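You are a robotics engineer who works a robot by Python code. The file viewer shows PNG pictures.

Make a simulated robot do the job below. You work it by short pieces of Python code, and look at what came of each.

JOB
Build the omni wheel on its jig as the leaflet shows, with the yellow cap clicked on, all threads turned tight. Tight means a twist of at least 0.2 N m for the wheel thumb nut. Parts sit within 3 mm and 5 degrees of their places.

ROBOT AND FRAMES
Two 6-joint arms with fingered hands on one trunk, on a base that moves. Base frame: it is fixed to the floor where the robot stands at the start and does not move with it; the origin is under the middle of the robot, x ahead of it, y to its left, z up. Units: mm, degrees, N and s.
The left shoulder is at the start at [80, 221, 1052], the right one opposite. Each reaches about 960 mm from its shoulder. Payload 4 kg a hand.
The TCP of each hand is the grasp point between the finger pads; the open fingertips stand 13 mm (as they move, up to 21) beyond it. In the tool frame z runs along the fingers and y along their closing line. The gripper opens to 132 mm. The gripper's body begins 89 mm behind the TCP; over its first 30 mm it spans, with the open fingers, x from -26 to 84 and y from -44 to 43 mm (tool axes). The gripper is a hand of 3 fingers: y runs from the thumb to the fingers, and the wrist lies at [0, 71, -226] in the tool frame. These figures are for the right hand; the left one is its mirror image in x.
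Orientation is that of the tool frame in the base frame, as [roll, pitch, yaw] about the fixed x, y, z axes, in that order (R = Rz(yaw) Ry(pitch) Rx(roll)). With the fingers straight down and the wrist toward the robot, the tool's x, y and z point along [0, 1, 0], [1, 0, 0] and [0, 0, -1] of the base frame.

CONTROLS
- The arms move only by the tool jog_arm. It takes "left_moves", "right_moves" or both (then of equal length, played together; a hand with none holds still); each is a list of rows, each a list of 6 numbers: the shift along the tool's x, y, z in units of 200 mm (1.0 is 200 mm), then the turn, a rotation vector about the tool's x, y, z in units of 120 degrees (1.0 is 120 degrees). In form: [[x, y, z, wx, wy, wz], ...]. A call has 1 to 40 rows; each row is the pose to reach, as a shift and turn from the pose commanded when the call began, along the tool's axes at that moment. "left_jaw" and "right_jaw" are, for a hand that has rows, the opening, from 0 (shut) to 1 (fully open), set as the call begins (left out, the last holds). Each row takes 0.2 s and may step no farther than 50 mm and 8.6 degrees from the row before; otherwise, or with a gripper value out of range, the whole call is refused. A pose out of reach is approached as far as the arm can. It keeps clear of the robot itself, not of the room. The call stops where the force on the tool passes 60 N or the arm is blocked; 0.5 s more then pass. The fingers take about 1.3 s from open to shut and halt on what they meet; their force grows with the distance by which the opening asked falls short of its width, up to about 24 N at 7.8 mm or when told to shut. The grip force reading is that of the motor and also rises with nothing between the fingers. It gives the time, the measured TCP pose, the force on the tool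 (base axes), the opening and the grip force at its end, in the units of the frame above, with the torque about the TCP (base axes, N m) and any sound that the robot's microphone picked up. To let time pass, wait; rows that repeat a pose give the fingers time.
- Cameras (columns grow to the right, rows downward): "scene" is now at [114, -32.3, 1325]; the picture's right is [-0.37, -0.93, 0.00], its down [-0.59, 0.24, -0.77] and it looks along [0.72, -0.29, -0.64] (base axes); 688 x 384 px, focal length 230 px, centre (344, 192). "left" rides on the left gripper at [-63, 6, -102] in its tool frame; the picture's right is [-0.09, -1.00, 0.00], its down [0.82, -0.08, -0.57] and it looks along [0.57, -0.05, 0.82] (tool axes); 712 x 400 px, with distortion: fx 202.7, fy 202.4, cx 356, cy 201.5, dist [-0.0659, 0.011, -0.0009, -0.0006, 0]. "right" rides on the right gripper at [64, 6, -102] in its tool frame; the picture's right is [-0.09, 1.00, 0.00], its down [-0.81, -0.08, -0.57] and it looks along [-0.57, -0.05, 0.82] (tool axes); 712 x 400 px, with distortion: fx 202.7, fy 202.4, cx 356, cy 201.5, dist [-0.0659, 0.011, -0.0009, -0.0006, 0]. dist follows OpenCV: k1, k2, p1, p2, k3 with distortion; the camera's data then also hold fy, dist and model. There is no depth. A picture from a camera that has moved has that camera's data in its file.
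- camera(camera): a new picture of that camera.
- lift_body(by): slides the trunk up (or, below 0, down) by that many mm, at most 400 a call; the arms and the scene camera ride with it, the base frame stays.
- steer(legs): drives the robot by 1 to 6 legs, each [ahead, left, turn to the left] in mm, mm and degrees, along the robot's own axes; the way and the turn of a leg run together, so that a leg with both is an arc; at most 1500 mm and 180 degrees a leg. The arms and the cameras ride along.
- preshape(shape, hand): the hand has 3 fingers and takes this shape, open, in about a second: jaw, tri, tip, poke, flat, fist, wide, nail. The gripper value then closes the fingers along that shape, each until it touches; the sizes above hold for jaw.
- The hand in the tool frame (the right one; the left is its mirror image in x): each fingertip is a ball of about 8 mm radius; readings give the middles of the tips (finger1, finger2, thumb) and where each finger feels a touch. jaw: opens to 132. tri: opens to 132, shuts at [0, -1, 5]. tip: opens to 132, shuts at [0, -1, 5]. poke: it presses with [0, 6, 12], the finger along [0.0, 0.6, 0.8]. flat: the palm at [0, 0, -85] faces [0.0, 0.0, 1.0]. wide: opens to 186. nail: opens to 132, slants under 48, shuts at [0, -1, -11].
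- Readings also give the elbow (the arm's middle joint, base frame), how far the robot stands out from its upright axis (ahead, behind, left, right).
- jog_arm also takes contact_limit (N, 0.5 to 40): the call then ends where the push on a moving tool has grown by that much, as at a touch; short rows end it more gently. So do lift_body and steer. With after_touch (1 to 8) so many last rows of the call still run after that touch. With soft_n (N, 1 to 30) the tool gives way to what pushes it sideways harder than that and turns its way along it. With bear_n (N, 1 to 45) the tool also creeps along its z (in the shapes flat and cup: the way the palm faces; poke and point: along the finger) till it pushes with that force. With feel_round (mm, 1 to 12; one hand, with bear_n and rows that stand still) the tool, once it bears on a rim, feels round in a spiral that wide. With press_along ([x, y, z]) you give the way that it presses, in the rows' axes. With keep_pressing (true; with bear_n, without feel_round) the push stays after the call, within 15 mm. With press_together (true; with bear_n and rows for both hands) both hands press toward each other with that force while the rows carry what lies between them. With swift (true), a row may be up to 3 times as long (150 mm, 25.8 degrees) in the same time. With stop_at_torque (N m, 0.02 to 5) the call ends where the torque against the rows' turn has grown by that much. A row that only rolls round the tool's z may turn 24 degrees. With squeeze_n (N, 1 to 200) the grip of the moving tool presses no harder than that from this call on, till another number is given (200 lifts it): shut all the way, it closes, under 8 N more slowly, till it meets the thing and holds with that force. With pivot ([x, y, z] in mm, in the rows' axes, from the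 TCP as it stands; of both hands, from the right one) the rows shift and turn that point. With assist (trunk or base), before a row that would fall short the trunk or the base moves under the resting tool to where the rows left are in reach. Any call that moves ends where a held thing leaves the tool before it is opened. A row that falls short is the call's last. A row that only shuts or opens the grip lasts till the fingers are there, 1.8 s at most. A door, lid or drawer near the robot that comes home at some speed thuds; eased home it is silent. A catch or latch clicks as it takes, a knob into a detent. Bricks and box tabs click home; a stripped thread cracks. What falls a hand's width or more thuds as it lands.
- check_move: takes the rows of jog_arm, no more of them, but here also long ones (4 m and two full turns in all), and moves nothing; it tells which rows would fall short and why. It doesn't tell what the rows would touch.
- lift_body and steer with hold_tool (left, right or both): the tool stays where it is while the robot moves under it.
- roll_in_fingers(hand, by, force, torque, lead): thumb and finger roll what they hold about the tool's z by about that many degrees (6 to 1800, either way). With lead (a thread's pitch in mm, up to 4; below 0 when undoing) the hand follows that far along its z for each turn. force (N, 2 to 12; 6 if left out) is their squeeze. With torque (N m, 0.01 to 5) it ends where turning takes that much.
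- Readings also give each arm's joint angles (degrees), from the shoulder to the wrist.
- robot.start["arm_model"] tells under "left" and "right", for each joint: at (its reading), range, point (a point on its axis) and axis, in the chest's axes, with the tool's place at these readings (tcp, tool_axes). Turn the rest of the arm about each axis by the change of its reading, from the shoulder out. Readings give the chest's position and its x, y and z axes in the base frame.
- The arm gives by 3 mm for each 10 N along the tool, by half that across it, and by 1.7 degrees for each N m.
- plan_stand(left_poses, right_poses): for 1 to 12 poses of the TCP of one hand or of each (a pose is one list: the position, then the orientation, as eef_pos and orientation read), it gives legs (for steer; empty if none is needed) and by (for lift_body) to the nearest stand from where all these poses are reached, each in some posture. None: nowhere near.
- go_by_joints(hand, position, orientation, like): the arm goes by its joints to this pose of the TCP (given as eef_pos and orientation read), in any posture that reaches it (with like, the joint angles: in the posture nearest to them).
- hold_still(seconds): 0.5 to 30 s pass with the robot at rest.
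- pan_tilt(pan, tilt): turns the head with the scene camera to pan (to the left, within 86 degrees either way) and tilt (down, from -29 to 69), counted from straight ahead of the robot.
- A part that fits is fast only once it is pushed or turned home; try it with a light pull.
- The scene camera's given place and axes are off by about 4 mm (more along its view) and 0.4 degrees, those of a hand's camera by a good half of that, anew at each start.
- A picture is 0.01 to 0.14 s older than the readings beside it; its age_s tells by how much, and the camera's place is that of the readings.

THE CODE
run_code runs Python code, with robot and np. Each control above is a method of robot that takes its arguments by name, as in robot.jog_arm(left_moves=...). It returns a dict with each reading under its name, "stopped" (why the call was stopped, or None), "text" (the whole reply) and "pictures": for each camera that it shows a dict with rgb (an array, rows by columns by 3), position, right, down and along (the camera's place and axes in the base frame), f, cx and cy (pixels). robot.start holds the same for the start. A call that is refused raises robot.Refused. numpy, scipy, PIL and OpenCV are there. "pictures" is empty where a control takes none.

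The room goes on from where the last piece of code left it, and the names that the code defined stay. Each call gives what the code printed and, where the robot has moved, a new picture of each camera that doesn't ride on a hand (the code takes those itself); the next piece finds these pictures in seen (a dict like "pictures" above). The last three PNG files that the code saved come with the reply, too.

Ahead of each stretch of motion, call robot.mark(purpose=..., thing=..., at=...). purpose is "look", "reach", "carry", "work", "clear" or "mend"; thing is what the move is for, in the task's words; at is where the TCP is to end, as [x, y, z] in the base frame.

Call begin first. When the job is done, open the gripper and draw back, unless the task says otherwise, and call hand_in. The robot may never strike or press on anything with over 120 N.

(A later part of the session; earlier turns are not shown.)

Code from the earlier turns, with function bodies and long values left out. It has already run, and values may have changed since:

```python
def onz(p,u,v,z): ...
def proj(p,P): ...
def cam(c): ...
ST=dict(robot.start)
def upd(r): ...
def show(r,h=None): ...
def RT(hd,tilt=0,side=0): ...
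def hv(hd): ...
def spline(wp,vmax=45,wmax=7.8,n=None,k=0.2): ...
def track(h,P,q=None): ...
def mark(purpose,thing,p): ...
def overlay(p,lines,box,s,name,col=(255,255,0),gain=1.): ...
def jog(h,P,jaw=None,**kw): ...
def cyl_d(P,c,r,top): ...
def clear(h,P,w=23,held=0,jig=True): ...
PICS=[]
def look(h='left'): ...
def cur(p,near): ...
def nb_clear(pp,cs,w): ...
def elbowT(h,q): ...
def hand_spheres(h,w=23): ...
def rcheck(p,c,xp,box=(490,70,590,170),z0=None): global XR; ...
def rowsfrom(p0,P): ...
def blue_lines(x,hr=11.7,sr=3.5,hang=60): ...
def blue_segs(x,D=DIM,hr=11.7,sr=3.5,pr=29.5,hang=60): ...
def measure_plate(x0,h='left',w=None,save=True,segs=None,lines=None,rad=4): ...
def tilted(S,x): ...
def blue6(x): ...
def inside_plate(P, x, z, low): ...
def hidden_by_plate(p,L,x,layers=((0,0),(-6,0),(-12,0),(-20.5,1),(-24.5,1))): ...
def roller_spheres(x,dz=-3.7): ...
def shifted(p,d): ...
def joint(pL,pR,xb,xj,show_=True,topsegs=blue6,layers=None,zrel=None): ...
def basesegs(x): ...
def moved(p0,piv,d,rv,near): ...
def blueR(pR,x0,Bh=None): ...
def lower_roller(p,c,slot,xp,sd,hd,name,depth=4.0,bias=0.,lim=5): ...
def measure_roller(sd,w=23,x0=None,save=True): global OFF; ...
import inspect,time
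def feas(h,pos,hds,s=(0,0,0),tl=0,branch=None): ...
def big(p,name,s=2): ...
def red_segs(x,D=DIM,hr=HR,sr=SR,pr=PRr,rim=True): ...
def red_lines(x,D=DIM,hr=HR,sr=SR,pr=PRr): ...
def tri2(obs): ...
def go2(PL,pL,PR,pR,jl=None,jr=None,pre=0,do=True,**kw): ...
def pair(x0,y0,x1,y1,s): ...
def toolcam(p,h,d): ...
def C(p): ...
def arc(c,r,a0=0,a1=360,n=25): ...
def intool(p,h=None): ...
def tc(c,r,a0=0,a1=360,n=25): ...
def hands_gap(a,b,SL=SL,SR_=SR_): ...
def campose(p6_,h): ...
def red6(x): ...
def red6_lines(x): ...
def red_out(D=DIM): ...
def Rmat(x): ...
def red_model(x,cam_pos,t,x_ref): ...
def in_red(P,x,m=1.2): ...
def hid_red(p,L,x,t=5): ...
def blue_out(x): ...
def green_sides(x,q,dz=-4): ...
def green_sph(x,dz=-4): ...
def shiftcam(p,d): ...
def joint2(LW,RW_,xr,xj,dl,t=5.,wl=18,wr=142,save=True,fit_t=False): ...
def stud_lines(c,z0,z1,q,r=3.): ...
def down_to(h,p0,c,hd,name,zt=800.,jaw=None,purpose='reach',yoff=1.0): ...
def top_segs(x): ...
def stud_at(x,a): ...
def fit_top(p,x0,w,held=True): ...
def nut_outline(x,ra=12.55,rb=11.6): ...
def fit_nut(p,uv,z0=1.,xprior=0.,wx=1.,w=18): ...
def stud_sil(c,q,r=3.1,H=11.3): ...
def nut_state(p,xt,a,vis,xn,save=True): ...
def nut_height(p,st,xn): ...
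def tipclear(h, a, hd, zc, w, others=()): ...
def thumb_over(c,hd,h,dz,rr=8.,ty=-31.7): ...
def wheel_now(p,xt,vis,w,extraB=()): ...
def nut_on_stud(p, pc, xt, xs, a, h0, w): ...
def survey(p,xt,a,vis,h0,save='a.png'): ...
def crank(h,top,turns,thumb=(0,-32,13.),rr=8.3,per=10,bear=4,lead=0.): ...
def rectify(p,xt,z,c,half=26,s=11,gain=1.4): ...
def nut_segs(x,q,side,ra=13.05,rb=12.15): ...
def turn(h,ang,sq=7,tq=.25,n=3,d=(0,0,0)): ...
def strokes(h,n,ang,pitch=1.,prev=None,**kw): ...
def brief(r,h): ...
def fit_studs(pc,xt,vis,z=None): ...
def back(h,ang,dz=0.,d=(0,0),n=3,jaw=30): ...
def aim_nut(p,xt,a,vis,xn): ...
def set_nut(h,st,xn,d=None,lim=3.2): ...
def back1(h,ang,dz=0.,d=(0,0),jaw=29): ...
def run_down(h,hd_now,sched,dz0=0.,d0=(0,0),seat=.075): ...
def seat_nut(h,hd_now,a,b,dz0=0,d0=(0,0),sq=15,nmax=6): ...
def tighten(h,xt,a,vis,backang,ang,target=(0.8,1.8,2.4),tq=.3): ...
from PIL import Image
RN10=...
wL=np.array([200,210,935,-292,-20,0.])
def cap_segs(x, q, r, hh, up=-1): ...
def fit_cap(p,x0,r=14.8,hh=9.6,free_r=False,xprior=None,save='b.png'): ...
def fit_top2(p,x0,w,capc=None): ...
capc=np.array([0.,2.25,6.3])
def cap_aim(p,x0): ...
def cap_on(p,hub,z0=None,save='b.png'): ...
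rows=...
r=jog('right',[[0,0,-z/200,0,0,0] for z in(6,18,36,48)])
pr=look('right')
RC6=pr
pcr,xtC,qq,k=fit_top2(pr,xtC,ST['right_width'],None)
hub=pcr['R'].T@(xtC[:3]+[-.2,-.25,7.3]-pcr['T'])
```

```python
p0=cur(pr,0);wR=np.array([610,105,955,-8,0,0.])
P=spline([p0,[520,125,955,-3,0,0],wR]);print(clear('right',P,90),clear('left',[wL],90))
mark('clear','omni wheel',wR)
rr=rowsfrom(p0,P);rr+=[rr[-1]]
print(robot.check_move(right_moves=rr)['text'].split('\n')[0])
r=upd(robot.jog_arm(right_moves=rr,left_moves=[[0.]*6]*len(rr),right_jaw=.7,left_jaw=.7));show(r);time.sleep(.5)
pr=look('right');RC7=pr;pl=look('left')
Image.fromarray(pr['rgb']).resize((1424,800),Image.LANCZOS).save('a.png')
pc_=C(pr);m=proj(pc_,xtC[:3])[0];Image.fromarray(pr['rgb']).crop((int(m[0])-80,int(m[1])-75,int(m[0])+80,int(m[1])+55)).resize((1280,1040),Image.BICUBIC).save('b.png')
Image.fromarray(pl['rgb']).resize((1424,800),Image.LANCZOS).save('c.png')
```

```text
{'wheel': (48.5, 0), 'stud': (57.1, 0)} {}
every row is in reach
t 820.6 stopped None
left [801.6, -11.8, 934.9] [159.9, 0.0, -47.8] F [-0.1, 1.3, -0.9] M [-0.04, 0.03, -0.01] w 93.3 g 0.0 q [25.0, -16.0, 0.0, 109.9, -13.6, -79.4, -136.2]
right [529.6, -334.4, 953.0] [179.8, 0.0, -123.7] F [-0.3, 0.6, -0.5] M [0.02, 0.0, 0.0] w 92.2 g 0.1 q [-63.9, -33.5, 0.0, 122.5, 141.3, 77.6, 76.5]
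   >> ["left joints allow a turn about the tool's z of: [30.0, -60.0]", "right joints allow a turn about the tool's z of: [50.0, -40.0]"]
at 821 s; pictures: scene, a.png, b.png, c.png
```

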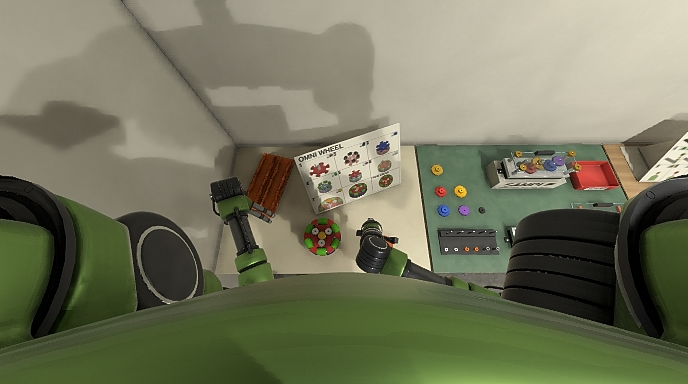

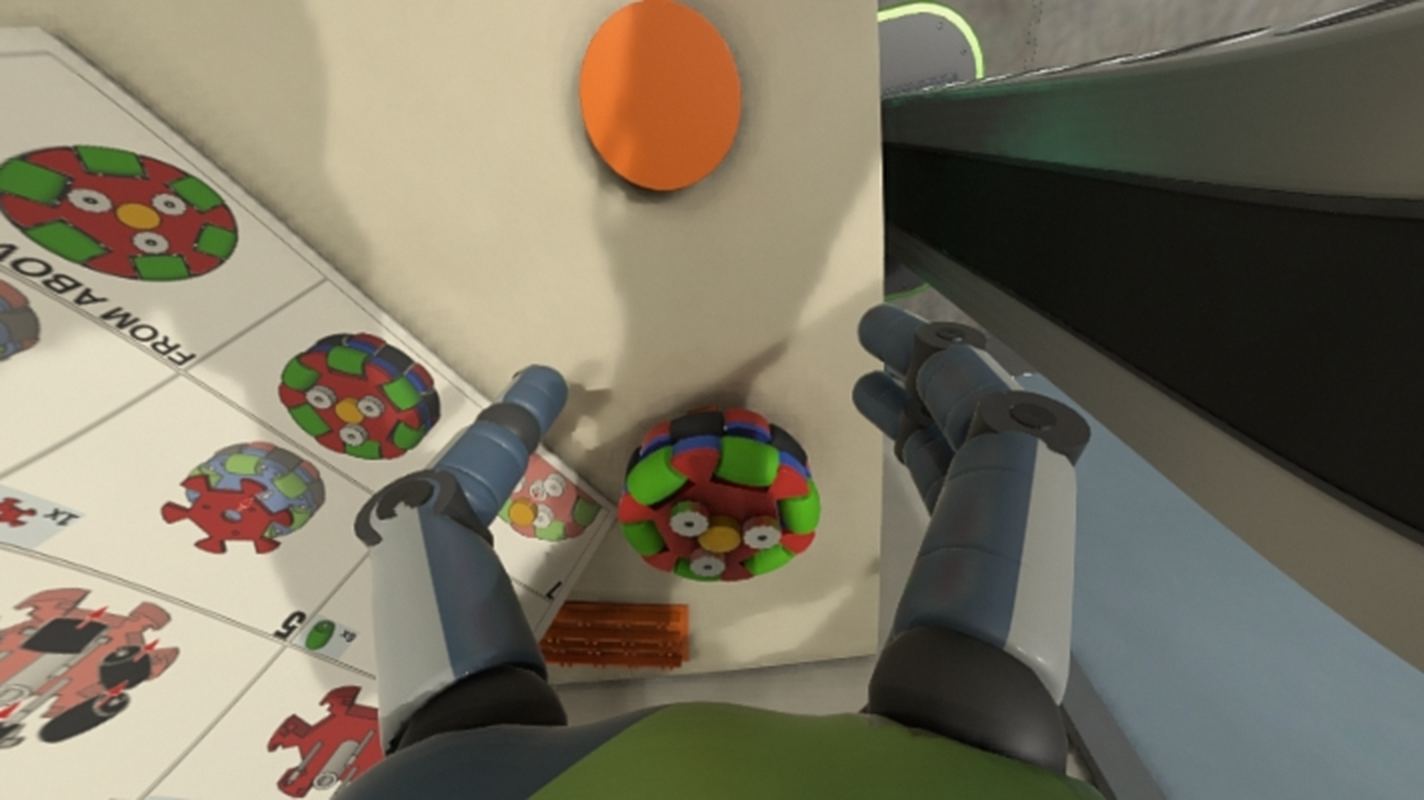

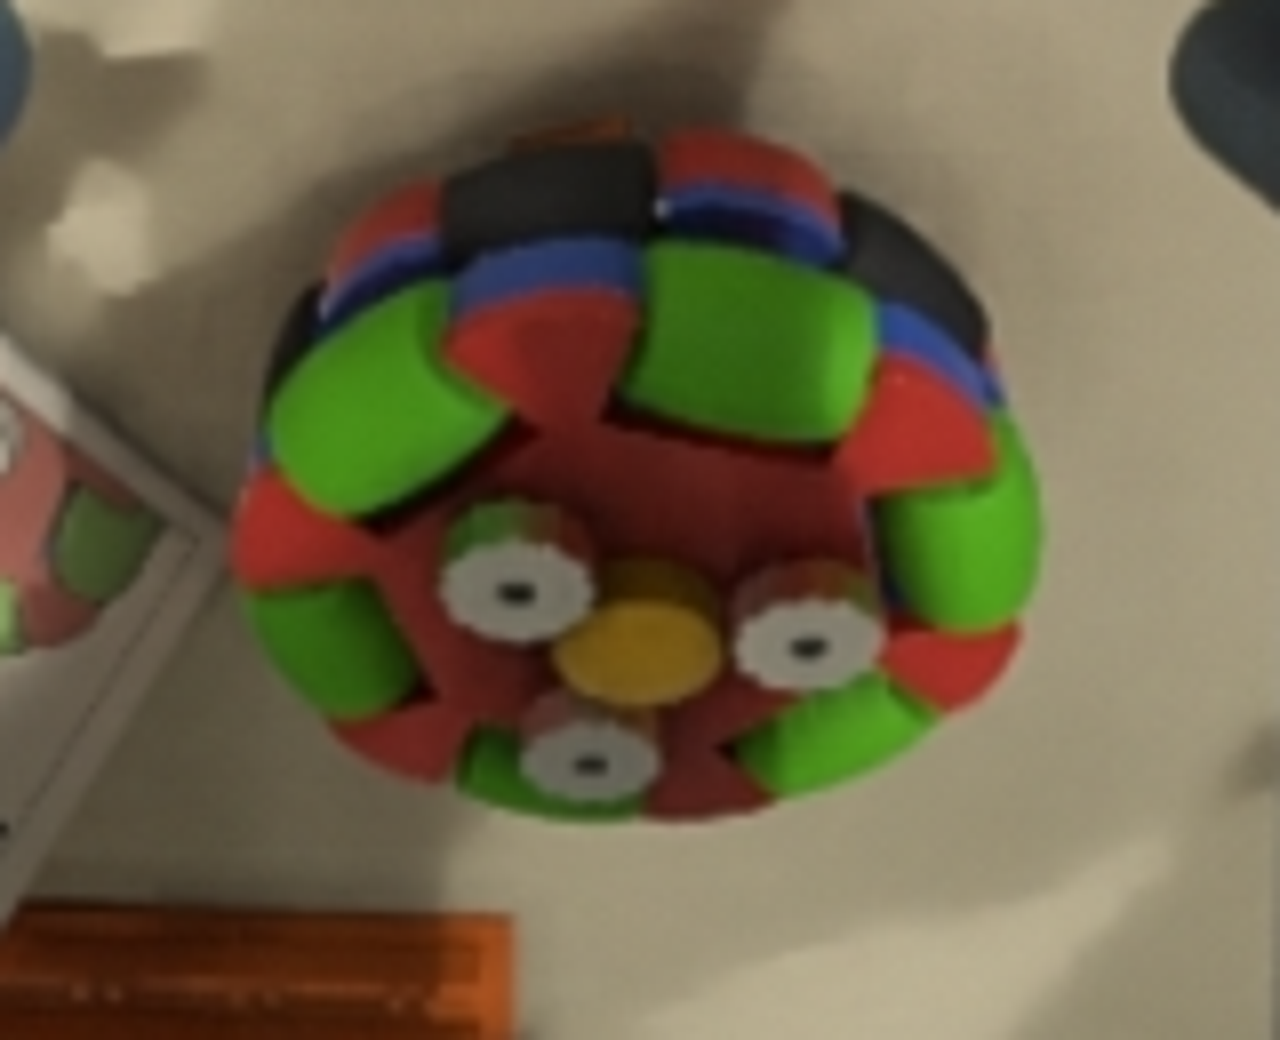

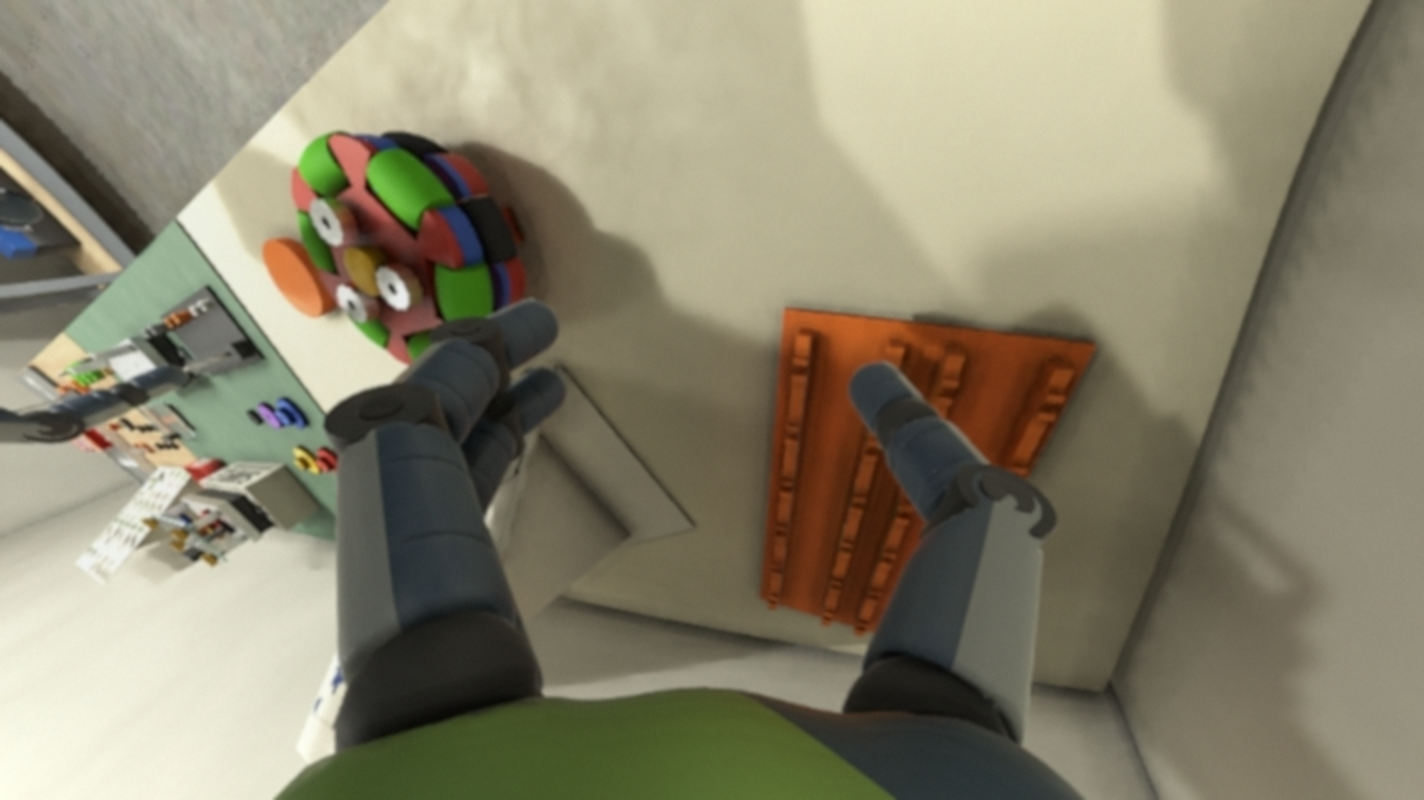

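```python
from scipy.optimize import least_squares
pc_=C(RC7);m=proj(pc_,xtC[:3])[0];u0,v0=int(m[0])-80,int(m[1])-75
px=lambda x,y:np.array([u0+x/8-.5,v0+y/8-.5])
H={-60:px(517,593),180:px(808,647),60:px(590,765)}
def res(x):return np.concatenate([proj(pc_,np.r_[x[:2],x[2]+14]+30*hv(a+x[3]))[0]-H[a] for a in H])
s=least_squares(res,[438,140,871,0.]);print('wheel',s.x.round(1),np.abs(s.fun).max().round(2))
cuv=px(637,654);best=min((np.linalg.norm(proj(pc_,np.r_[s.x[:2],s.x[2]+z])[0]-cuv),z) for z in np.arange(5,18,.1));print('cap top over plate',best)
# phases of the nuts, before and after the cap
for nm,p_,x0 in(('before 3rd nut',RN10,np.array([438,140.9,871.4,54.])),('after cap',RC6,xtC)):
    pc2,xt2,qq,k=fit_top2(p_,x0,20,None)
    for a in(180,-60):
        x,L=nut_on_stud(p_,pc2,xt2,np.r_[xt2[:2]+[-.2,-.25],xt2[3]-59.9],a,14.,20);print(nm,a,'rel phase %.1f'%((x[3]-xt2[3])%30),'wheel',xt2.round(1))
im=Image.fromarray(RC7['rgb']).crop((130,158,230,238)).rotate(150,Image.BICUBIC,expand=True);im.resize((im.width*8,im.height*8),Image.BICUBIC).save('a.png')
sc=cam('scene');Image.fromarray(sc['rgb']).crop((200,110,520,285)).resize((1440,787),Image.LANCZOS).save('b.png')
Image.fromarray(robot.start['pictures']['scene']['rgb']).resize((1376,768),Image.LANCZOS).save('c.png')
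```

```text
wheel [436.4 141.1 870.2  -0.2] 0.05
cap top over plate (np.float64(0.15533869227008476), np.float64(10.299999999999981))
nut top over plate 14.79 phase 7.8 (222, 0.01) slack [-0.03, 0.12] top in tool [29.59, 39.54, 20.89]
before 3rd nut 180 rel phase 13.8 wheel [438.  140.9 871.4  54. ]
nut top over plate 14.34 phase 7.3 (225, 0.04) slack [-0.16, -0.19] top in tool [47.23, -8.99, 21.6]
before 3rd nut -60 rel phase 13.4 wheel [438.  140.9 871.4  54. ]
nut top over plate 14.64 phase 17.6 (197, 0.0) slack [-0.02, 0.06] top in tool [0.59, 31.27, 56.88]
after cap 180 rel phase 17.3 wheel [438.8 139.1 872.4  60.3]
nut top over plate 14.18 phase 17.3 (217, 0.02) slack [-0.11, -0.3] top in tool [26.65, -13.27, 57.09]
after cap -60 rel phase 16.9 wheel [438.8 139.1 872.4  60.3]
at 821 s; pictures: a.png, b.png, c.png
```

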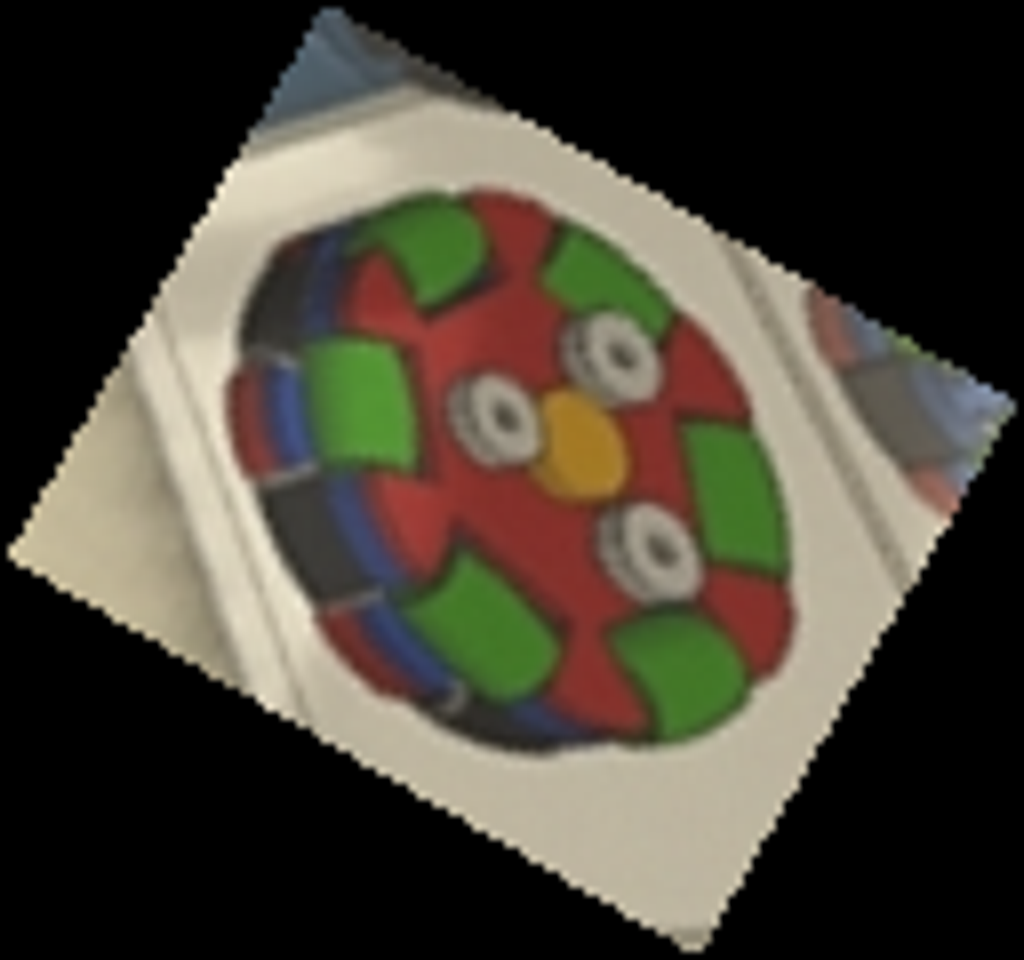

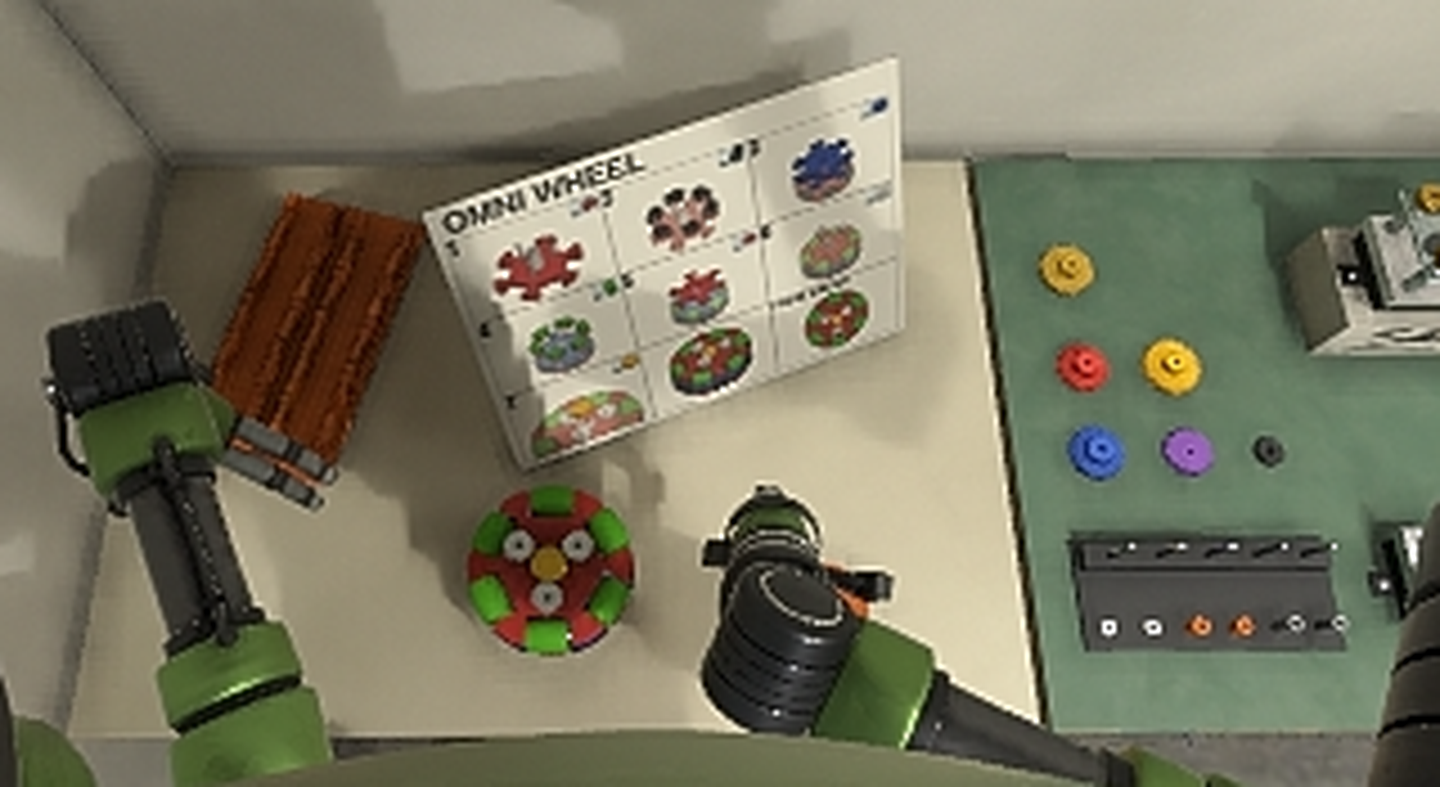

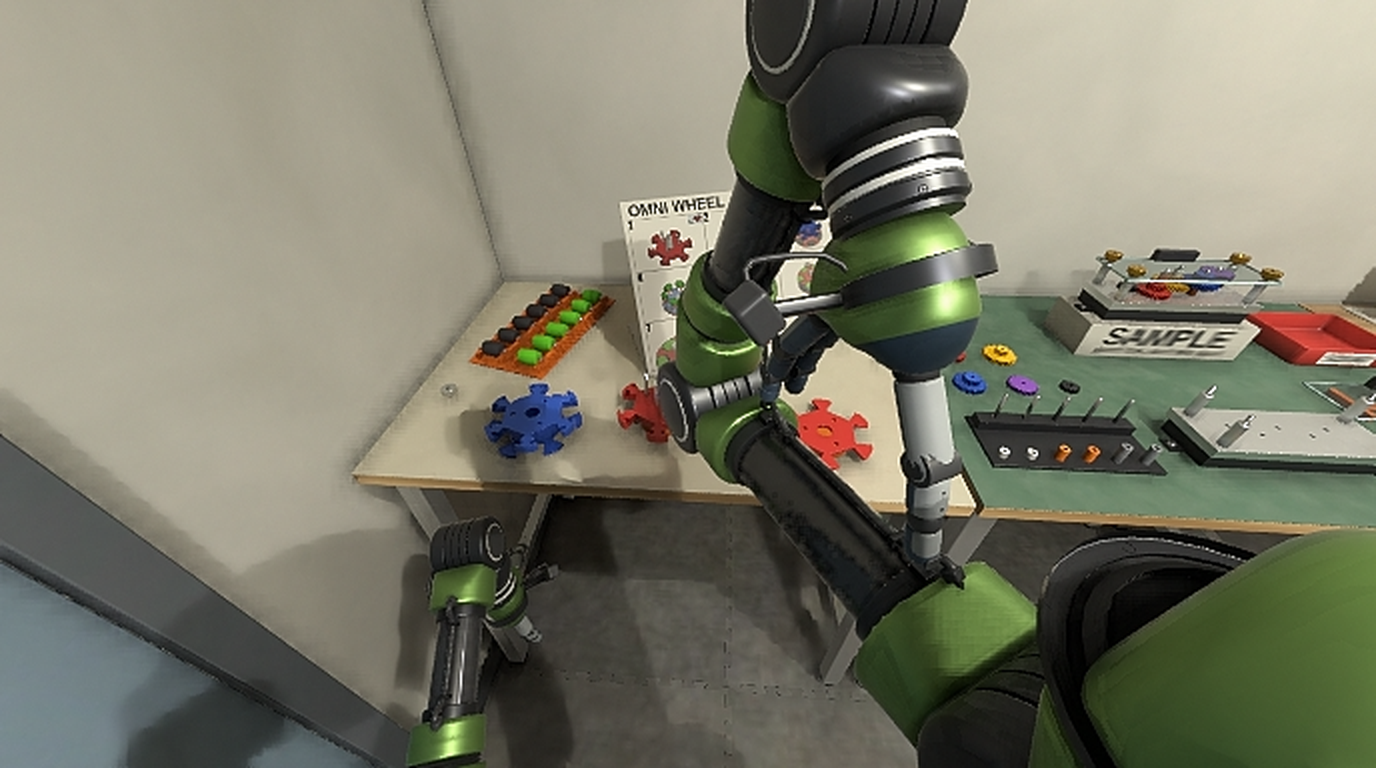

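```python
import io,contextlib
def phases(p_,guess):
    best=None
    for g in guess:
        try:
            pc2,xt2,qq,k=fit_top2(p_,np.array([438.3,140.,870.6,g]),24,None)
            if best is None or qq[1]<best[2][1]:best=pc2,xt2,qq
        except Exception as e: pass
    pc2,xt2,qq=best;o=[]
    for a in(180,-60,60):
        try:
            with contextlib.redirect_stdout(io.StringIO()) as f: x,L=nut_on_stud(p_,pc2,xt2,np.r_[xt2[:2]+[-.2,-.25],xt2[3]-59.9],a,14.,24)
            s=f.getvalue();o.append('%5.1f h%.1f %s'%((x[3]-xt2[3])%30,x[2]-xt2[2],s[s.index('('):s.index(')')+1]))
        except Exception as e:o.append('-')
    return xt2,qq,o
t0=time.time()
sel=[(i,p_) for i,p_ in enumerate(PICS) if p_.get('t',0)>=618 and np.linalg.norm(C(p_)['T'][:2]-[438,140])<45]
print(len(sel))
for i,p_ in sel:
    if time.time()-t0>100:print('stop',i);break
    xt2,qq,o=phases(p_,[54.] if p_['t']<791.5 else [60.3]);print(i,p_['t'],p_['hand'],'hd %.0f'%cur(p_,0)[3],'wheel %.1f'%xt2[3],qq,o)
```

```text
35
151 618.0 left hd 39 wheel 52.9 (150, 0.26) [' 13.6 h13.4 (225, 0.04)', '  6.3 h13.6 (193, 0.0)', '  1.7 h12.9 (178, 0.0)']
152 619.3 left hd 50 wheel 53.5 (156, 0.26) ['  0.0 h12.5 (216, 0.01)', ' 25.0 h13.9 (219, 0.03)', ' 28.8 h16.2 (173, 0.0)']
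153 619.3 left hd 50 wheel 53.5 (156, 0.26) [' 28.4 h12.4 (214, 0.01)', ' 25.1 h13.8 (219, 0.03)', '  3.1 h15.7 (181, 0.0)']
154 620.8 left hd 50 wheel 53.8 (156, 0.27) [' 21.6 h13.2 (210, 0.03)', ' 23.4 h13.6 (218, 0.03)', '  9.7 h16.1 (183, 0.0)']
155 622.7 left hd 37 wheel 53.0 (152, 0.36) [' 17.4 h13.4 (218, 0.04)', ' 15.7 h13.7 (194, 0.0)', ' 11.5 h10.5 (176, 0.0)']
156 625.2 left hd 38 wheel 53.5 (147, 0.27) [' 13.2 h13.8 (224, 0.06)', ' 16.4 h13.5 (222, 0.03)', ' 10.0 h15.0 (188, 0.0)']
157 626.4 left hd 47 wheel 53.8 (145, 0.26) [' 13.5 h14.6 (224, 0.12)', ' 16.8 h13.6 (221, 0.03)', '  0.2 h13.6 (182, 0.0)']
158 629.8 left hd 19 wheel 53.8 (133, 0.25) [' 17.6 h13.3 (211, 0.02)', ' 17.5 h13.2 (218, 0.01)', '  1.1 h7.8 (183, 0.0)']
159 630.7 left hd 12 wheel 53.5 (130, 0.25) [' 13.6 h13.4 (211, 0.03)', ' 14.0 h13.1 (216, 0.01)', ' 21.4 h13.3 (186, 0.01)']
stop 160
at 821 s; pictures: none, as the robot has not moved
```

```python
from scipy.ndimage import map_coordinates
def hole(pc,im,c):
    for it,R in enumerate((5.,4.2,4.2)):
        g=np.arange(-R,R+.01,.35);X,Y=np.meshgrid(g,g);k=X**2+Y**2<R*R
        Pn=np.c_[c[0]+X[k],c[1]+Y[k],np.full(k.sum(),c[2])];uv=proj(pc,Pn)
        v=map_coordinates(im.mean(2),[uv[:,1],uv[:,0]],order=1);t=np.percentile(v,90);w=np.clip((t-v)/(t-np.percentile(v,10))*1.6-.3,0,1)
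        c=np.r_[(Pn[:,:2]*w[:,None]).sum(0)/w.sum(),c[2]]
    return c,(t-np.percentile(v,10))/t
def knurl(pc,im,c):
    A=np.radians(np.arange(0,360,2.));rr=np.arange(10.5,15.01,.1)
    Pn=c+np.stack([np.outer(np.cos(A),rr),np.outer(np.sin(A),rr),np.zeros((len(A),len(rr)))],-1);uv=proj(pc,Pn.reshape(-1,3))
    b=map_coordinates(im[...,2],[uv[:,1],uv[:,0]],order=1).reshape(len(A),-1)
    hi=b[:,:4].mean(1);lo=b[:,-4:].mean(1);re=rr[0]+.1*np.clip((b-lo[:,None])/(hi-lo+1e-6)[:,None],0,1).sum(1)
    v=(pc['position']-c)[:2];dist=np.linalg.norm(v);v/=dist
    ok=(lo<.55*hi)&(re>11.3)&(re<14.2)&((np.cos(A)*v[0]+np.sin(A)*v[1])*dist<8)
    if ok.sum()<45:return None
    M=np.c_[np.ones_like(A),np.cos(A),np.sin(A),np.cos(2*A),np.sin(2*A),np.cos(12*A),np.sin(12*A)]
    for it in range(3):
        s=np.linalg.lstsq(M[ok],re[ok],rcond=None)[0];e=re-M@s;ok&=np.abs(e)<max(.25,2.5*e[ok].std())
    return np.degrees(np.arctan2(s[6],s[5]))/12,np.hypot(s[5],s[6]),ok.sum()
for i,p_ in enumerate(PICS):
    if p_.get('t',0)<380: continue
    pc2=C(p_)
    if np.linalg.norm(pc2['T'][:2]-[438,140])>45: continue
    im=np.asarray(p_['rgb'],float);wa=-6. if p_['t']<791.5 else .4
    cs={a:hole(pc2,im,np.r_[438.2,140,884.6]+30*hv(a+wa)) for a in(180,-60,60)}
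    good=[a for a in cs if cs[a][1]>.25];ang=[]
    for a,b in((180,-60),(-60,60),(60,180)):
        if a in good and b in good:
            v=(cs[b][0]-cs[a][0])[:2];w=(hv(b)-hv(a))[:2]
            if abs(np.linalg.norm(v)-51.96)<1.2:ang.append(np.degrees(np.arctan2(w[0]*v[1]-w[1]*v[0],w@v)))
    w_=np.mean(ang) if ang else np.nan;o=[]
    for a in(180,-60,60):
        k=knurl(pc2,im,cs[a][0]) if a in good else None
        o.append('     -      ' if k is None or k[1]<.15 else '%5.1f %.2f %3d'%((k[0]-(wa if np.isnan(w_) else w_))%30,k[1],k[2]))
    print(i,p_['t'],p_['hand'][0],'wheel %.1f'%w_,' | '.join(o))
```

```text
124 390.3 l wheel nan  21.0 0.27  58 |      -       |      -      
125 432.6 l wheel nan      -       |      -       |      -      
126 442.1 l wheel -7.5   5.0 0.36  53 |      -       |      -      
127 444.9 l wheel -5.4  25.3 0.22  66 |      -       |      -      
128 446.9 l wheel -9.0  14.2 0.38  61 |      -       |      -      
129 451.6 l wheel -6.2      -       |      -       |      -      
130 454.5 l wheel -6.9  20.6 0.26  97 |      -       |      -      
131 458.7 l wheel nan  10.2 0.36  54 |      -       |      -      
132 461.9 l wheel -6.0      -       |      -       |      -      
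133 463.8 l wheel nan   8.8 0.34  59 |      -       |      -      
138 480.8 r wheel nan      -       |      -       |      -      
139 483.4 r wheel -9.9  15.6 0.30  85 |   9.5 0.37  47 |      -      
141 488.2 l wheel -8.2  12.9 0.39  97 |   4.6 0.33  97 |      -      
143 489.5 l wheel -6.4  11.3 0.40  93 |   2.6 0.40  97 |      -      
144 491.6 l wheel -8.6  12.3 0.22  78 |  19.2 0.32  89 |      -      
145 536.0 l wheel -7.3  13.4 0.31  70 |   0.3 0.31  91 |      -      
146 590.4 l wheel -5.3  11.2 0.27  75 |  15.7 0.34  75 |      -      
147 608.6 l wheel -10.5  17.4 0.31  71 |   1.2 0.30  74 |      -      
148 610.9 l wheel -7.2  14.9 0.43 120 |  29.1 0.37  97 |      -      
149 612.9 l wheel nan  14.6 0.33  76 |      -       |      -      
150 616.6 l wheel -6.8  15.4 0.44 116 |  23.7 0.32  97 |      -      
151 618.0 l wheel -6.8  13.4 0.41 103 |  21.4 0.36  65 |      -      
152 619.3 l wheel -6.4  13.9 0.41 123 |  22.5 0.31  96 |      -      
153 619.3 l wheel -6.4  13.9 0.41 123 |  22.6 0.31  96 |      -      
154 620.8 l wheel -7.6  15.0 0.43 120 |  23.9 0.38  97 |      -      
155 622.7 l wheel -11.8  18.6 0.42 102 |  24.1 0.31  58 |      -      
156 625.2 l wheel -7.9  15.1 0.40 105 |  20.1 0.34  97 |      -      
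157 626.4 l wheel -7.9  15.9 0.43 120 |  20.2 0.33  97 |      -      
158 629.8 l wheel -8.0  15.2 0.37  96 |  20.2 0.34  60 |      -      
159 630.7 l wheel -8.6  15.5 0.33  95 |  16.5 0.28  61 |      -      
160 633.5 l wheel -10.4      -       |  17.6 0.34  98 |      -      
164 645.3 r wheel -6.0  13.5 0.43 100 |  13.3 0.45 108 |      -      
165 647.4 r wheel -6.2  13.7 0.44  99 |  13.5 0.41 115 |      -      
166 649.6 r wheel -6.0  13.0 0.39  96 |  13.2 0.44 110 |  24.7 0.34  73
167 650.8 r wheel -5.7  13.7 0.43 108 |  12.6 0.43 101 |   4.8 0.43  83
169 652.9 r wheel -5.8  13.8 0.42 107 |  13.0 0.43 101 |   4.8 0.42  83
170 654.0 r wheel -7.5  15.6 0.45 105 |  14.6 0.42  96 |   0.8 0.37  79
171 656.1 r wheel -5.8  13.6 0.42 100 |  13.4 0.44 109 |   0.1 0.45  97
172 681.8 r wheel -6.8  15.3 0.47 112 |  14.3 0.41  96 |  13.1 0.45  90
173 715.4 r wheel -6.5  14.8 0.43 106 |  14.5 0.41  96 |   4.7 0.41  85
174 748.5 r wheel -6.2  14.7 0.46 119 |  14.2 0.43  97 |   9.3 0.41  85
175 774.3 r wheel -5.8  15.3 0.46 123 |  14.7 0.43  97 |  21.2 0.20  78
176 786.9 r wheel -6.1  17.0 0.46 124 |  17.3 0.41  97 |  12.3 0.50  70
177 787.9 r wheel -6.4  17.6 0.46 114 |  17.0 0.41  97 |   6.8 0.46  67
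178 788.9 r wheel -6.3  17.6 0.48 105 |  17.3 0.40  96 |   1.7 0.40  68
179 789.6 r wheel -6.3  17.5 0.47 109 |  17.2 0.41  96 |   1.2 0.38  68
180 791.0 r wheel -6.0  17.6 0.47 111 |  17.3 0.44  97 |   1.9 0.37  77
181 792.1 r wheel -0.1  17.4 0.45 104 |  17.6 0.44  96 |   2.5 0.39  75
182 794.0 r wheel -0.0  17.6 0.46 110 |  17.4 0.42  96 |   2.9 0.42  97
191 809.1 r wheel 0.2      -       |  16.0 0.40  83 |   2.6 0.35  78
192 810.4 r wheel -0.1      -       |  17.2 0.44  84 |   3.5 0.39  88
193 811.2 r wheel -0.1      -       |  17.0 0.43  89 |   3.1 0.43  89
194 812.0 r wheel -0.2      -       |  16.9 0.43  88 |   3.4 0.37  87
195 812.9 r wheel -0.0      -       |  17.4 0.41  97 |   2.9 0.42  93
196 817.0 r wheel -0.1      -       |  17.6 0.42  97 |      -      
197 818.2 r wheel 1.6  16.3 0.37  59 |  15.4 0.43 101 |      -
at 821 s; pictures: none, as the robot has not moved
```

```python
def tipclear2(a,hd,zc,w):
    s=30*hv(a);R=RT(hd);out=[];fy,ty=(15.3,-17.2) if w<20 else (w/2+8.3,-w/2-9.7)
    for t,r in(([-12,fy-1.2,0],8.3),([12,fy-1.2,0],8.3),([0,ty-1.2,0],9.2)):
        X=s+R@t;X[2]=zc
        dh=cyl_d(X[None],np.zeros(2),14.8,10.3)[0]-r
        dr=min(np.hypot(X@hv(60*k)-60,zc+9.5)-14.8 if abs(X@hv(60*k-90))<25 else 99 for k in range(6))-r
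        dn=min(cyl_d(X[None],(30*hv(b))[:2],13,14)[0]-r for b in(180,60,-60) if b!=a)
        out.append((dh,dr,dn))
    return np.min(out,0).round(1).tolist()
for a,hs in((180,(90,85,80,75,70,65,60,55)),(-60,(62,57,52,45,40,35,30))):
    for hd in hs:print(a,hd,tipclear2(a,hd,12,18),tipclear2(a,hd,12,29))
print([(i,round(cur(PICS[i],70)[3])) for i in range(124,134)])
pl=look('left');pL=cur(pl,-292);pR=cur(RC7,-8)
h180=np.r_[438.2,110,906,-278,0,0];h60=np.r_[464.2,155,906,-306,0,0]
for w in(h180,h180+[0,0,-19,-24,0,0],h60,h60+[0,0,-19,-22,0,0]):
    Q,e=track('left',spline([pL,w]));print(w,Q[-1].round(0),elbowT('left',Q[-1]).round(0),clear('left',[w],30,jig=False).get('leaf'),[round(hands_gap(w,np.r_[u,105,955,-8,0,0])) for u in(610,660,700,740)])
```

```text
180 90 [-0.1, 4.9, 13.8] [5.1, 4.9, 12.0]
180 85 [1.5, 4.2, 14.7] [7.1, 3.8, 13.8]
180 80 [3.1, 3.5, 15.7] [9.0, 2.8, 15.7]
180 75 [4.7, 3.0, 16.9] [10.0, 1.9, 16.3]
180 70 [5.4, 2.5, 17.5] [8.1, 1.2, 14.2]
180 65 [3.9, 2.1, 16.2] [6.1, 0.6, 12.2]
180 60 [2.3, 1.8, 15.0] [4.1, 0.1, 10.3]
180 55 [0.7, 1.6, 13.9] [2.0, -0.2, 8.7]
-60 62 [1.7, 1.7, 14.5] [3.3, -0.0, 9.7]
-60 57 [3.3, 2.0, 15.7] [5.3, 0.4, 11.4]
-60 52 [4.8, 2.3, 16.9] [7.3, 1.0, 13.4]
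-60 45 [4.7, 3.0, 16.9] [10.0, 1.9, 16.3]
-60 40 [3.1, 3.5, 15.7] [9.0, 2.8, 15.7]
-60 35 [1.5, 4.2, 14.7] [7.1, 3.8, 13.8]
-60 30 [-0.1, 4.9, 13.8] [5.1, 4.9, 12.0]
[(124, 248), (125, -108), (126, -108), (127, -64), (128, -103), (129, -104), (130, -64), (131, -106), (132, -70), (133, -102)]
[ 438.2  110.   906.  -278.     0.     0. ] [ -55.  -20.    0.  107.  -29. -115.  -48.] [ 230.  -94. 1192.] None [-12, 32, 67, 104]
[ 438.2  110.   887.  -302.     0.     0. ] [ -59.  -23.    0.  105.  -35. -101.  -64.] [ 211.  -97. 1197.] None [-7, 38, 75, 112]
[ 464.2  155.   906.  -306.     0.     0. ] [-54. -18.   0. 104. -38. -99. -74.] [ 245.  -84. 1187.] None [-20, 26, 60, 96]
[ 464.2  155.   887.  -328.     0.     0. ] [-55. -21.   0. 104. -40. -83. -88.] [ 227.  -96. 1193.] None [-8, 41, 77, 114]
at 821 s; pictures: none, as the robot has not moved
```

```python
h180=np.r_[438.2,110,907,-279,0,0];h180[:3]-=RT(-279)@[.3,1.,0]
PL=spline([pL,[300,160,942,-288,-10,0],[400,118,932,-281,-2,0],h180+[-3,0,9,0,0,0],h180],n=11)
wR2=np.array([690,110,955,-8,0,0.]);PR=spline([pR,wR2],n=6);PR=np.r_[PR,[PR[-1]]*(len(PL)-len(PR))]
print(PL.round(0));print(clear('left',PL,60),clear('right',PR,90),min(hands_gap(a,b) for a,b in zip(PL,PR)))
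mark('mend','thumb nut',h180)
r=go2(PL,pL,PR,pR,jl=30/132);time.sleep(.5)
p=look('left');print(cur(p,80).round(1),ST['left_fingertips'])
def survey2(p,xt,a,save='a.png'):
    pc,xt,qq,k=fit_top2(p,xt,ST[p['hand']+'_width'],None);im=np.asarray(p['rgb'],float)
    x,Ln=nut_on_stud(p,pc,xt,np.r_[xt[:2]+[-.25,-.3],xt[3]-59.9],a,14.,ST[p['hand']+'_width']);o=[]
    for b in(180,-60,60):
        c,q=hole(pc,im,np.r_[xt[:2],xt[2]+14]+30*hv(b+xt[3]-59.9));kk=knurl(pc,im,c) if q>.25 else None
        o.append('%d: '%b+('-' if kk is None or kk[1]<.15 else '%.1f (%.2f,%d)'%((kk[0]-xt[3]+59.9)%30,kk[1],kk[2])))
    print('wheel',xt.round(2).tolist(),qq,'ph %.1f'%((x[3]-xt[3])%30),o)
    if save: m=proj(pc,(xt[:3]+x[:3])/2)[0];overlay(pc,list(top_segs(xt)[k])+Ln,(m[0]-75,m[1]-75,m[0]+75,m[1]+60),7.5,save,gain=1.3)
    return xt,x,pc
xt,xn,pc=survey2(p,np.array([438.2,140,870.5,60.3]),180)
```

```text
[[ 209.  205.  936. -292.  -19.    0.]
 [ 227.  196.  938. -291.  -17.    0.]
 [ 253.  182.  941. -290.  -14.    0.]
 [ 280.  169.  942. -289.  -12.    0.]
 [ 308.  157.  942. -288.   -9.    0.]
 [ 335.  144.  941. -286.   -7.    0.]
 [ 362.  132.  938. -284.   -5.    0.]
 [ 390.  121.  934. -282.   -3.    0.]
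 [ 418.  113.  927. -280.   -1.    0.]
 [ 434.  110.  916. -279.   -0.    0.]
 [ 437.  110.  907. -279.    0.    0.]]
{'wheel': (8.7, 10), 'hub': (33.9, 10), 'stud': (32.8, 10)} {} 56.843020987884245
t 823.3 stopped None
left [608.2, -183.1, 907.5] [-179.9, -0.3, -34.7] F [-0.6, -0.1, -1.6] M [0.0, 0.01, -0.02] w 29.8 g 0.0 q [-55.9, -20.7, 0.0, 107.1, -29.1, -114.7, -48.5]
right [497.7, -408.0, 954.5] [179.9, 0.0, -123.7] F [-0.3, 0.3, -0.7] M [0.03, -0.02, 0.0] w 92.2 g 0.2 q [-42.4, -43.8, 0.0, 126.8, 145.2, 59.9, 61.9]
   >> ["left joints allow a turn about the tool's z of: [120.0, 0.0]", "right joints allow a turn about the tool's z of: [80.0, -20.0]"]
[437.7 110.  907.   81.    0.   -0.4] [[-12.2, 23.3, 5.4], [11.6, 22.9, 5.4], [0.0, -24.2, 4.5]]
nut top over plate 14.15 phase 18.7 (219, 0.03) slack [-0.18, -0.04] top in tool [0.23, -1.04, 23.65]
wheel [436.92, 140.83, 869.21, 60.33] (107, 0.43) ph 18.4 ['180: 17.3 (0.31,97)', '-60: 17.0 (0.22,94)', '60: 2.0 (0.24,79)']
at 823 s; pictures: scene, a.png
```

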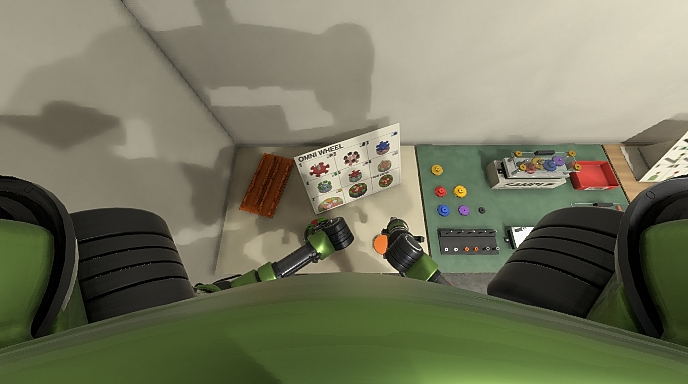

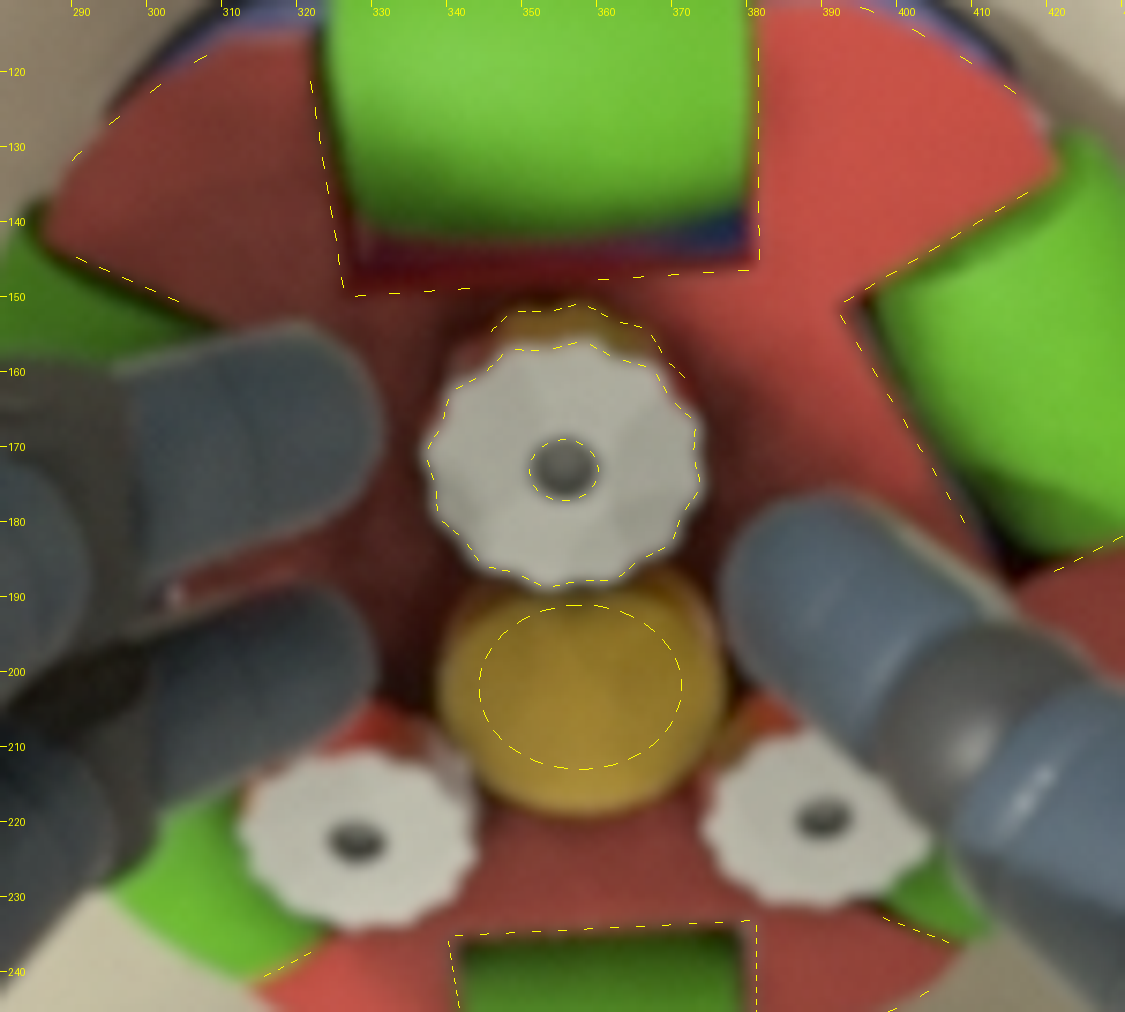

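```python
tt=pc['R'].T@(xn[:3]-pc['T']);d=tt-[0.2,1.7,3.6];print(d)
mark('mend','thumb nut',pc['T']+pc['R']@d)
rows=[[d[0]/200*a,d[1]/200*a,z/200,0,0,0] for a,z in((.6,3),(1,7),(1,11),(1,15),(1,d[2]-2),(1,d[2]))]
r=jog('left',rows,contact_limit=3);brief(r,'left');time.sleep(.5)
p=look('left');xt,xn,pc=survey2(p,xt,180);print(ST['left_fingertips'])
q,xf,qq,L=fit_nut(p,proj(intool(p),pc['R'].T@(xn[:3]-pc['T']))[0],z0=3,wx=0.);print('free fit',xf.round(2),qq)
```

```text
[ 0.  -2.7 20.1]
t 824.9 hd 81 F [1.4, 0.5, -0.3] Mz 0.02 w 29.8 g 0.0   
nut top over plate 13.75 phase 18.4 (222, 0.03) slack [-0.5, -0.01] top in tool [-0.08, 1.36, 4.17]
wheel [437.4, 139.98, 868.97, 60.38] (83, 0.29) ph 18.1 ['180: 17.1 (0.33,97)', '-60: 16.5 (0.25,94)', '60: 2.2 (0.26,95)']
[[-12.2, 23.3, 5.4], [11.6, 22.9, 5.4], [0.0, -24.2, 4.5]]
free fit [-1.1  1.4  2.5  3.6] (83, 0.12)
at 825 s; pictures: scene, a.png
```

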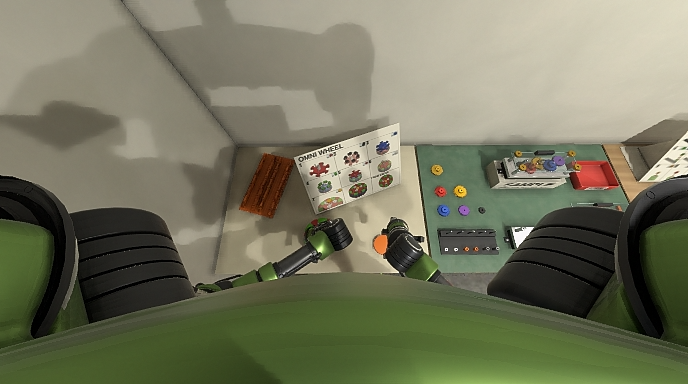

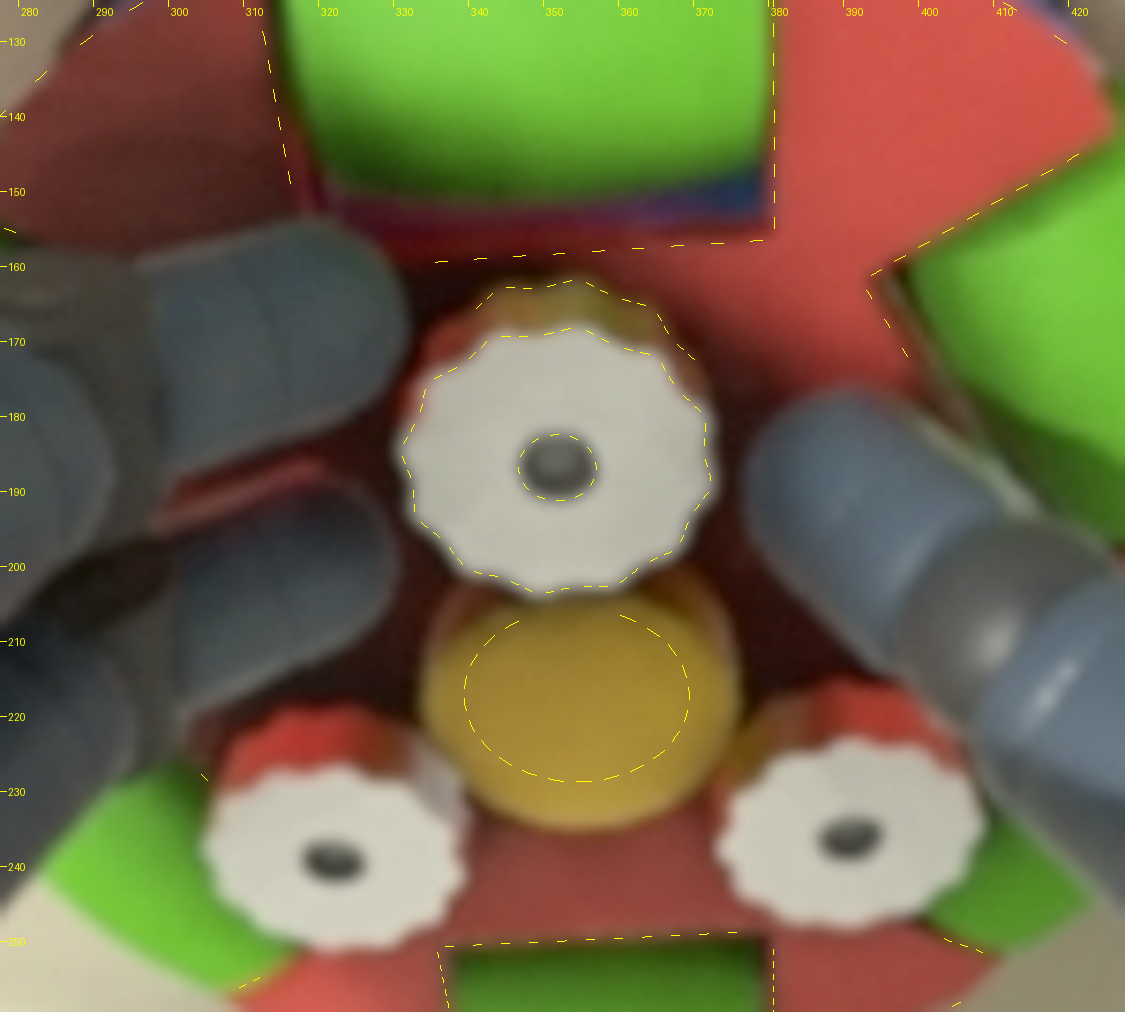

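```python
mark('work','thumb nut',pc['T'])
d=np.array([-.8,0,.7])/200
r=jog('left',[list(d)+[0,0,0]]*3,jaw=0,squeeze_n=17);brief(r,'left');print(ST['left_fingertips'],r.get('left_touch'))
f=ST['left_fingertips']
if abs(f[0][1]-f[1][1])<3:
    rows=[[x/200,0,0,0,0,a/120] for x,a in((-.2,3),(-.5,7),(-.8,11))]
    r=jog('left',rows,jaw=0,squeeze_n=21,stop_at_torque=.28);brief(r,'left');print(ST['left_fingertips'],r.get('left_touch'),ST['left_wrist_torque'])
time.sleep(.3);p=look('left');xt,xn,pc=survey2(p,xt,180)
```

```text
t 826.1 hd 81 F [0.7, -1.2, 0.5] Mz -0.03 w 19.5 g 16.8   
[[-12.5, 16.9, 4.8], [12.2, 17.0, 4.9], [0.2, -15.7, 3.1]] [[-7.7, 12.7, 5.1], [8.6, 12.3, 5.2], [-1.2, -10.4, 3.1]]
t 827.2 hd 70 F [4.1, -3.3, -0.5] Mz 0.14 w 19.3 g 20.9   
[[-12.5, 16.9, 4.8], [12.2, 16.0, 4.2], [0.2, -15.7, 3.1]] [[-9.1, 13.3, 4.5], [7.8, 12.1, 4.1], [0.3, -9.8, 2.5]] [-0.02, -0.07, 0.14]
nut top over plate 13.72 phase 12.7 (210, 0.01) slack [-0.36, 0.09] top in tool [0.44, 2.44, 2.99]
wheel [438.47, 138.91, 869.24, 57.78] (96, 0.37) ph 14.9 ['180: 17.1 (0.26,68)', '-60: 16.8 (0.21,94)', '60: 0.4 (0.29,67)']
at 827 s; pictures: scene, a.png
```

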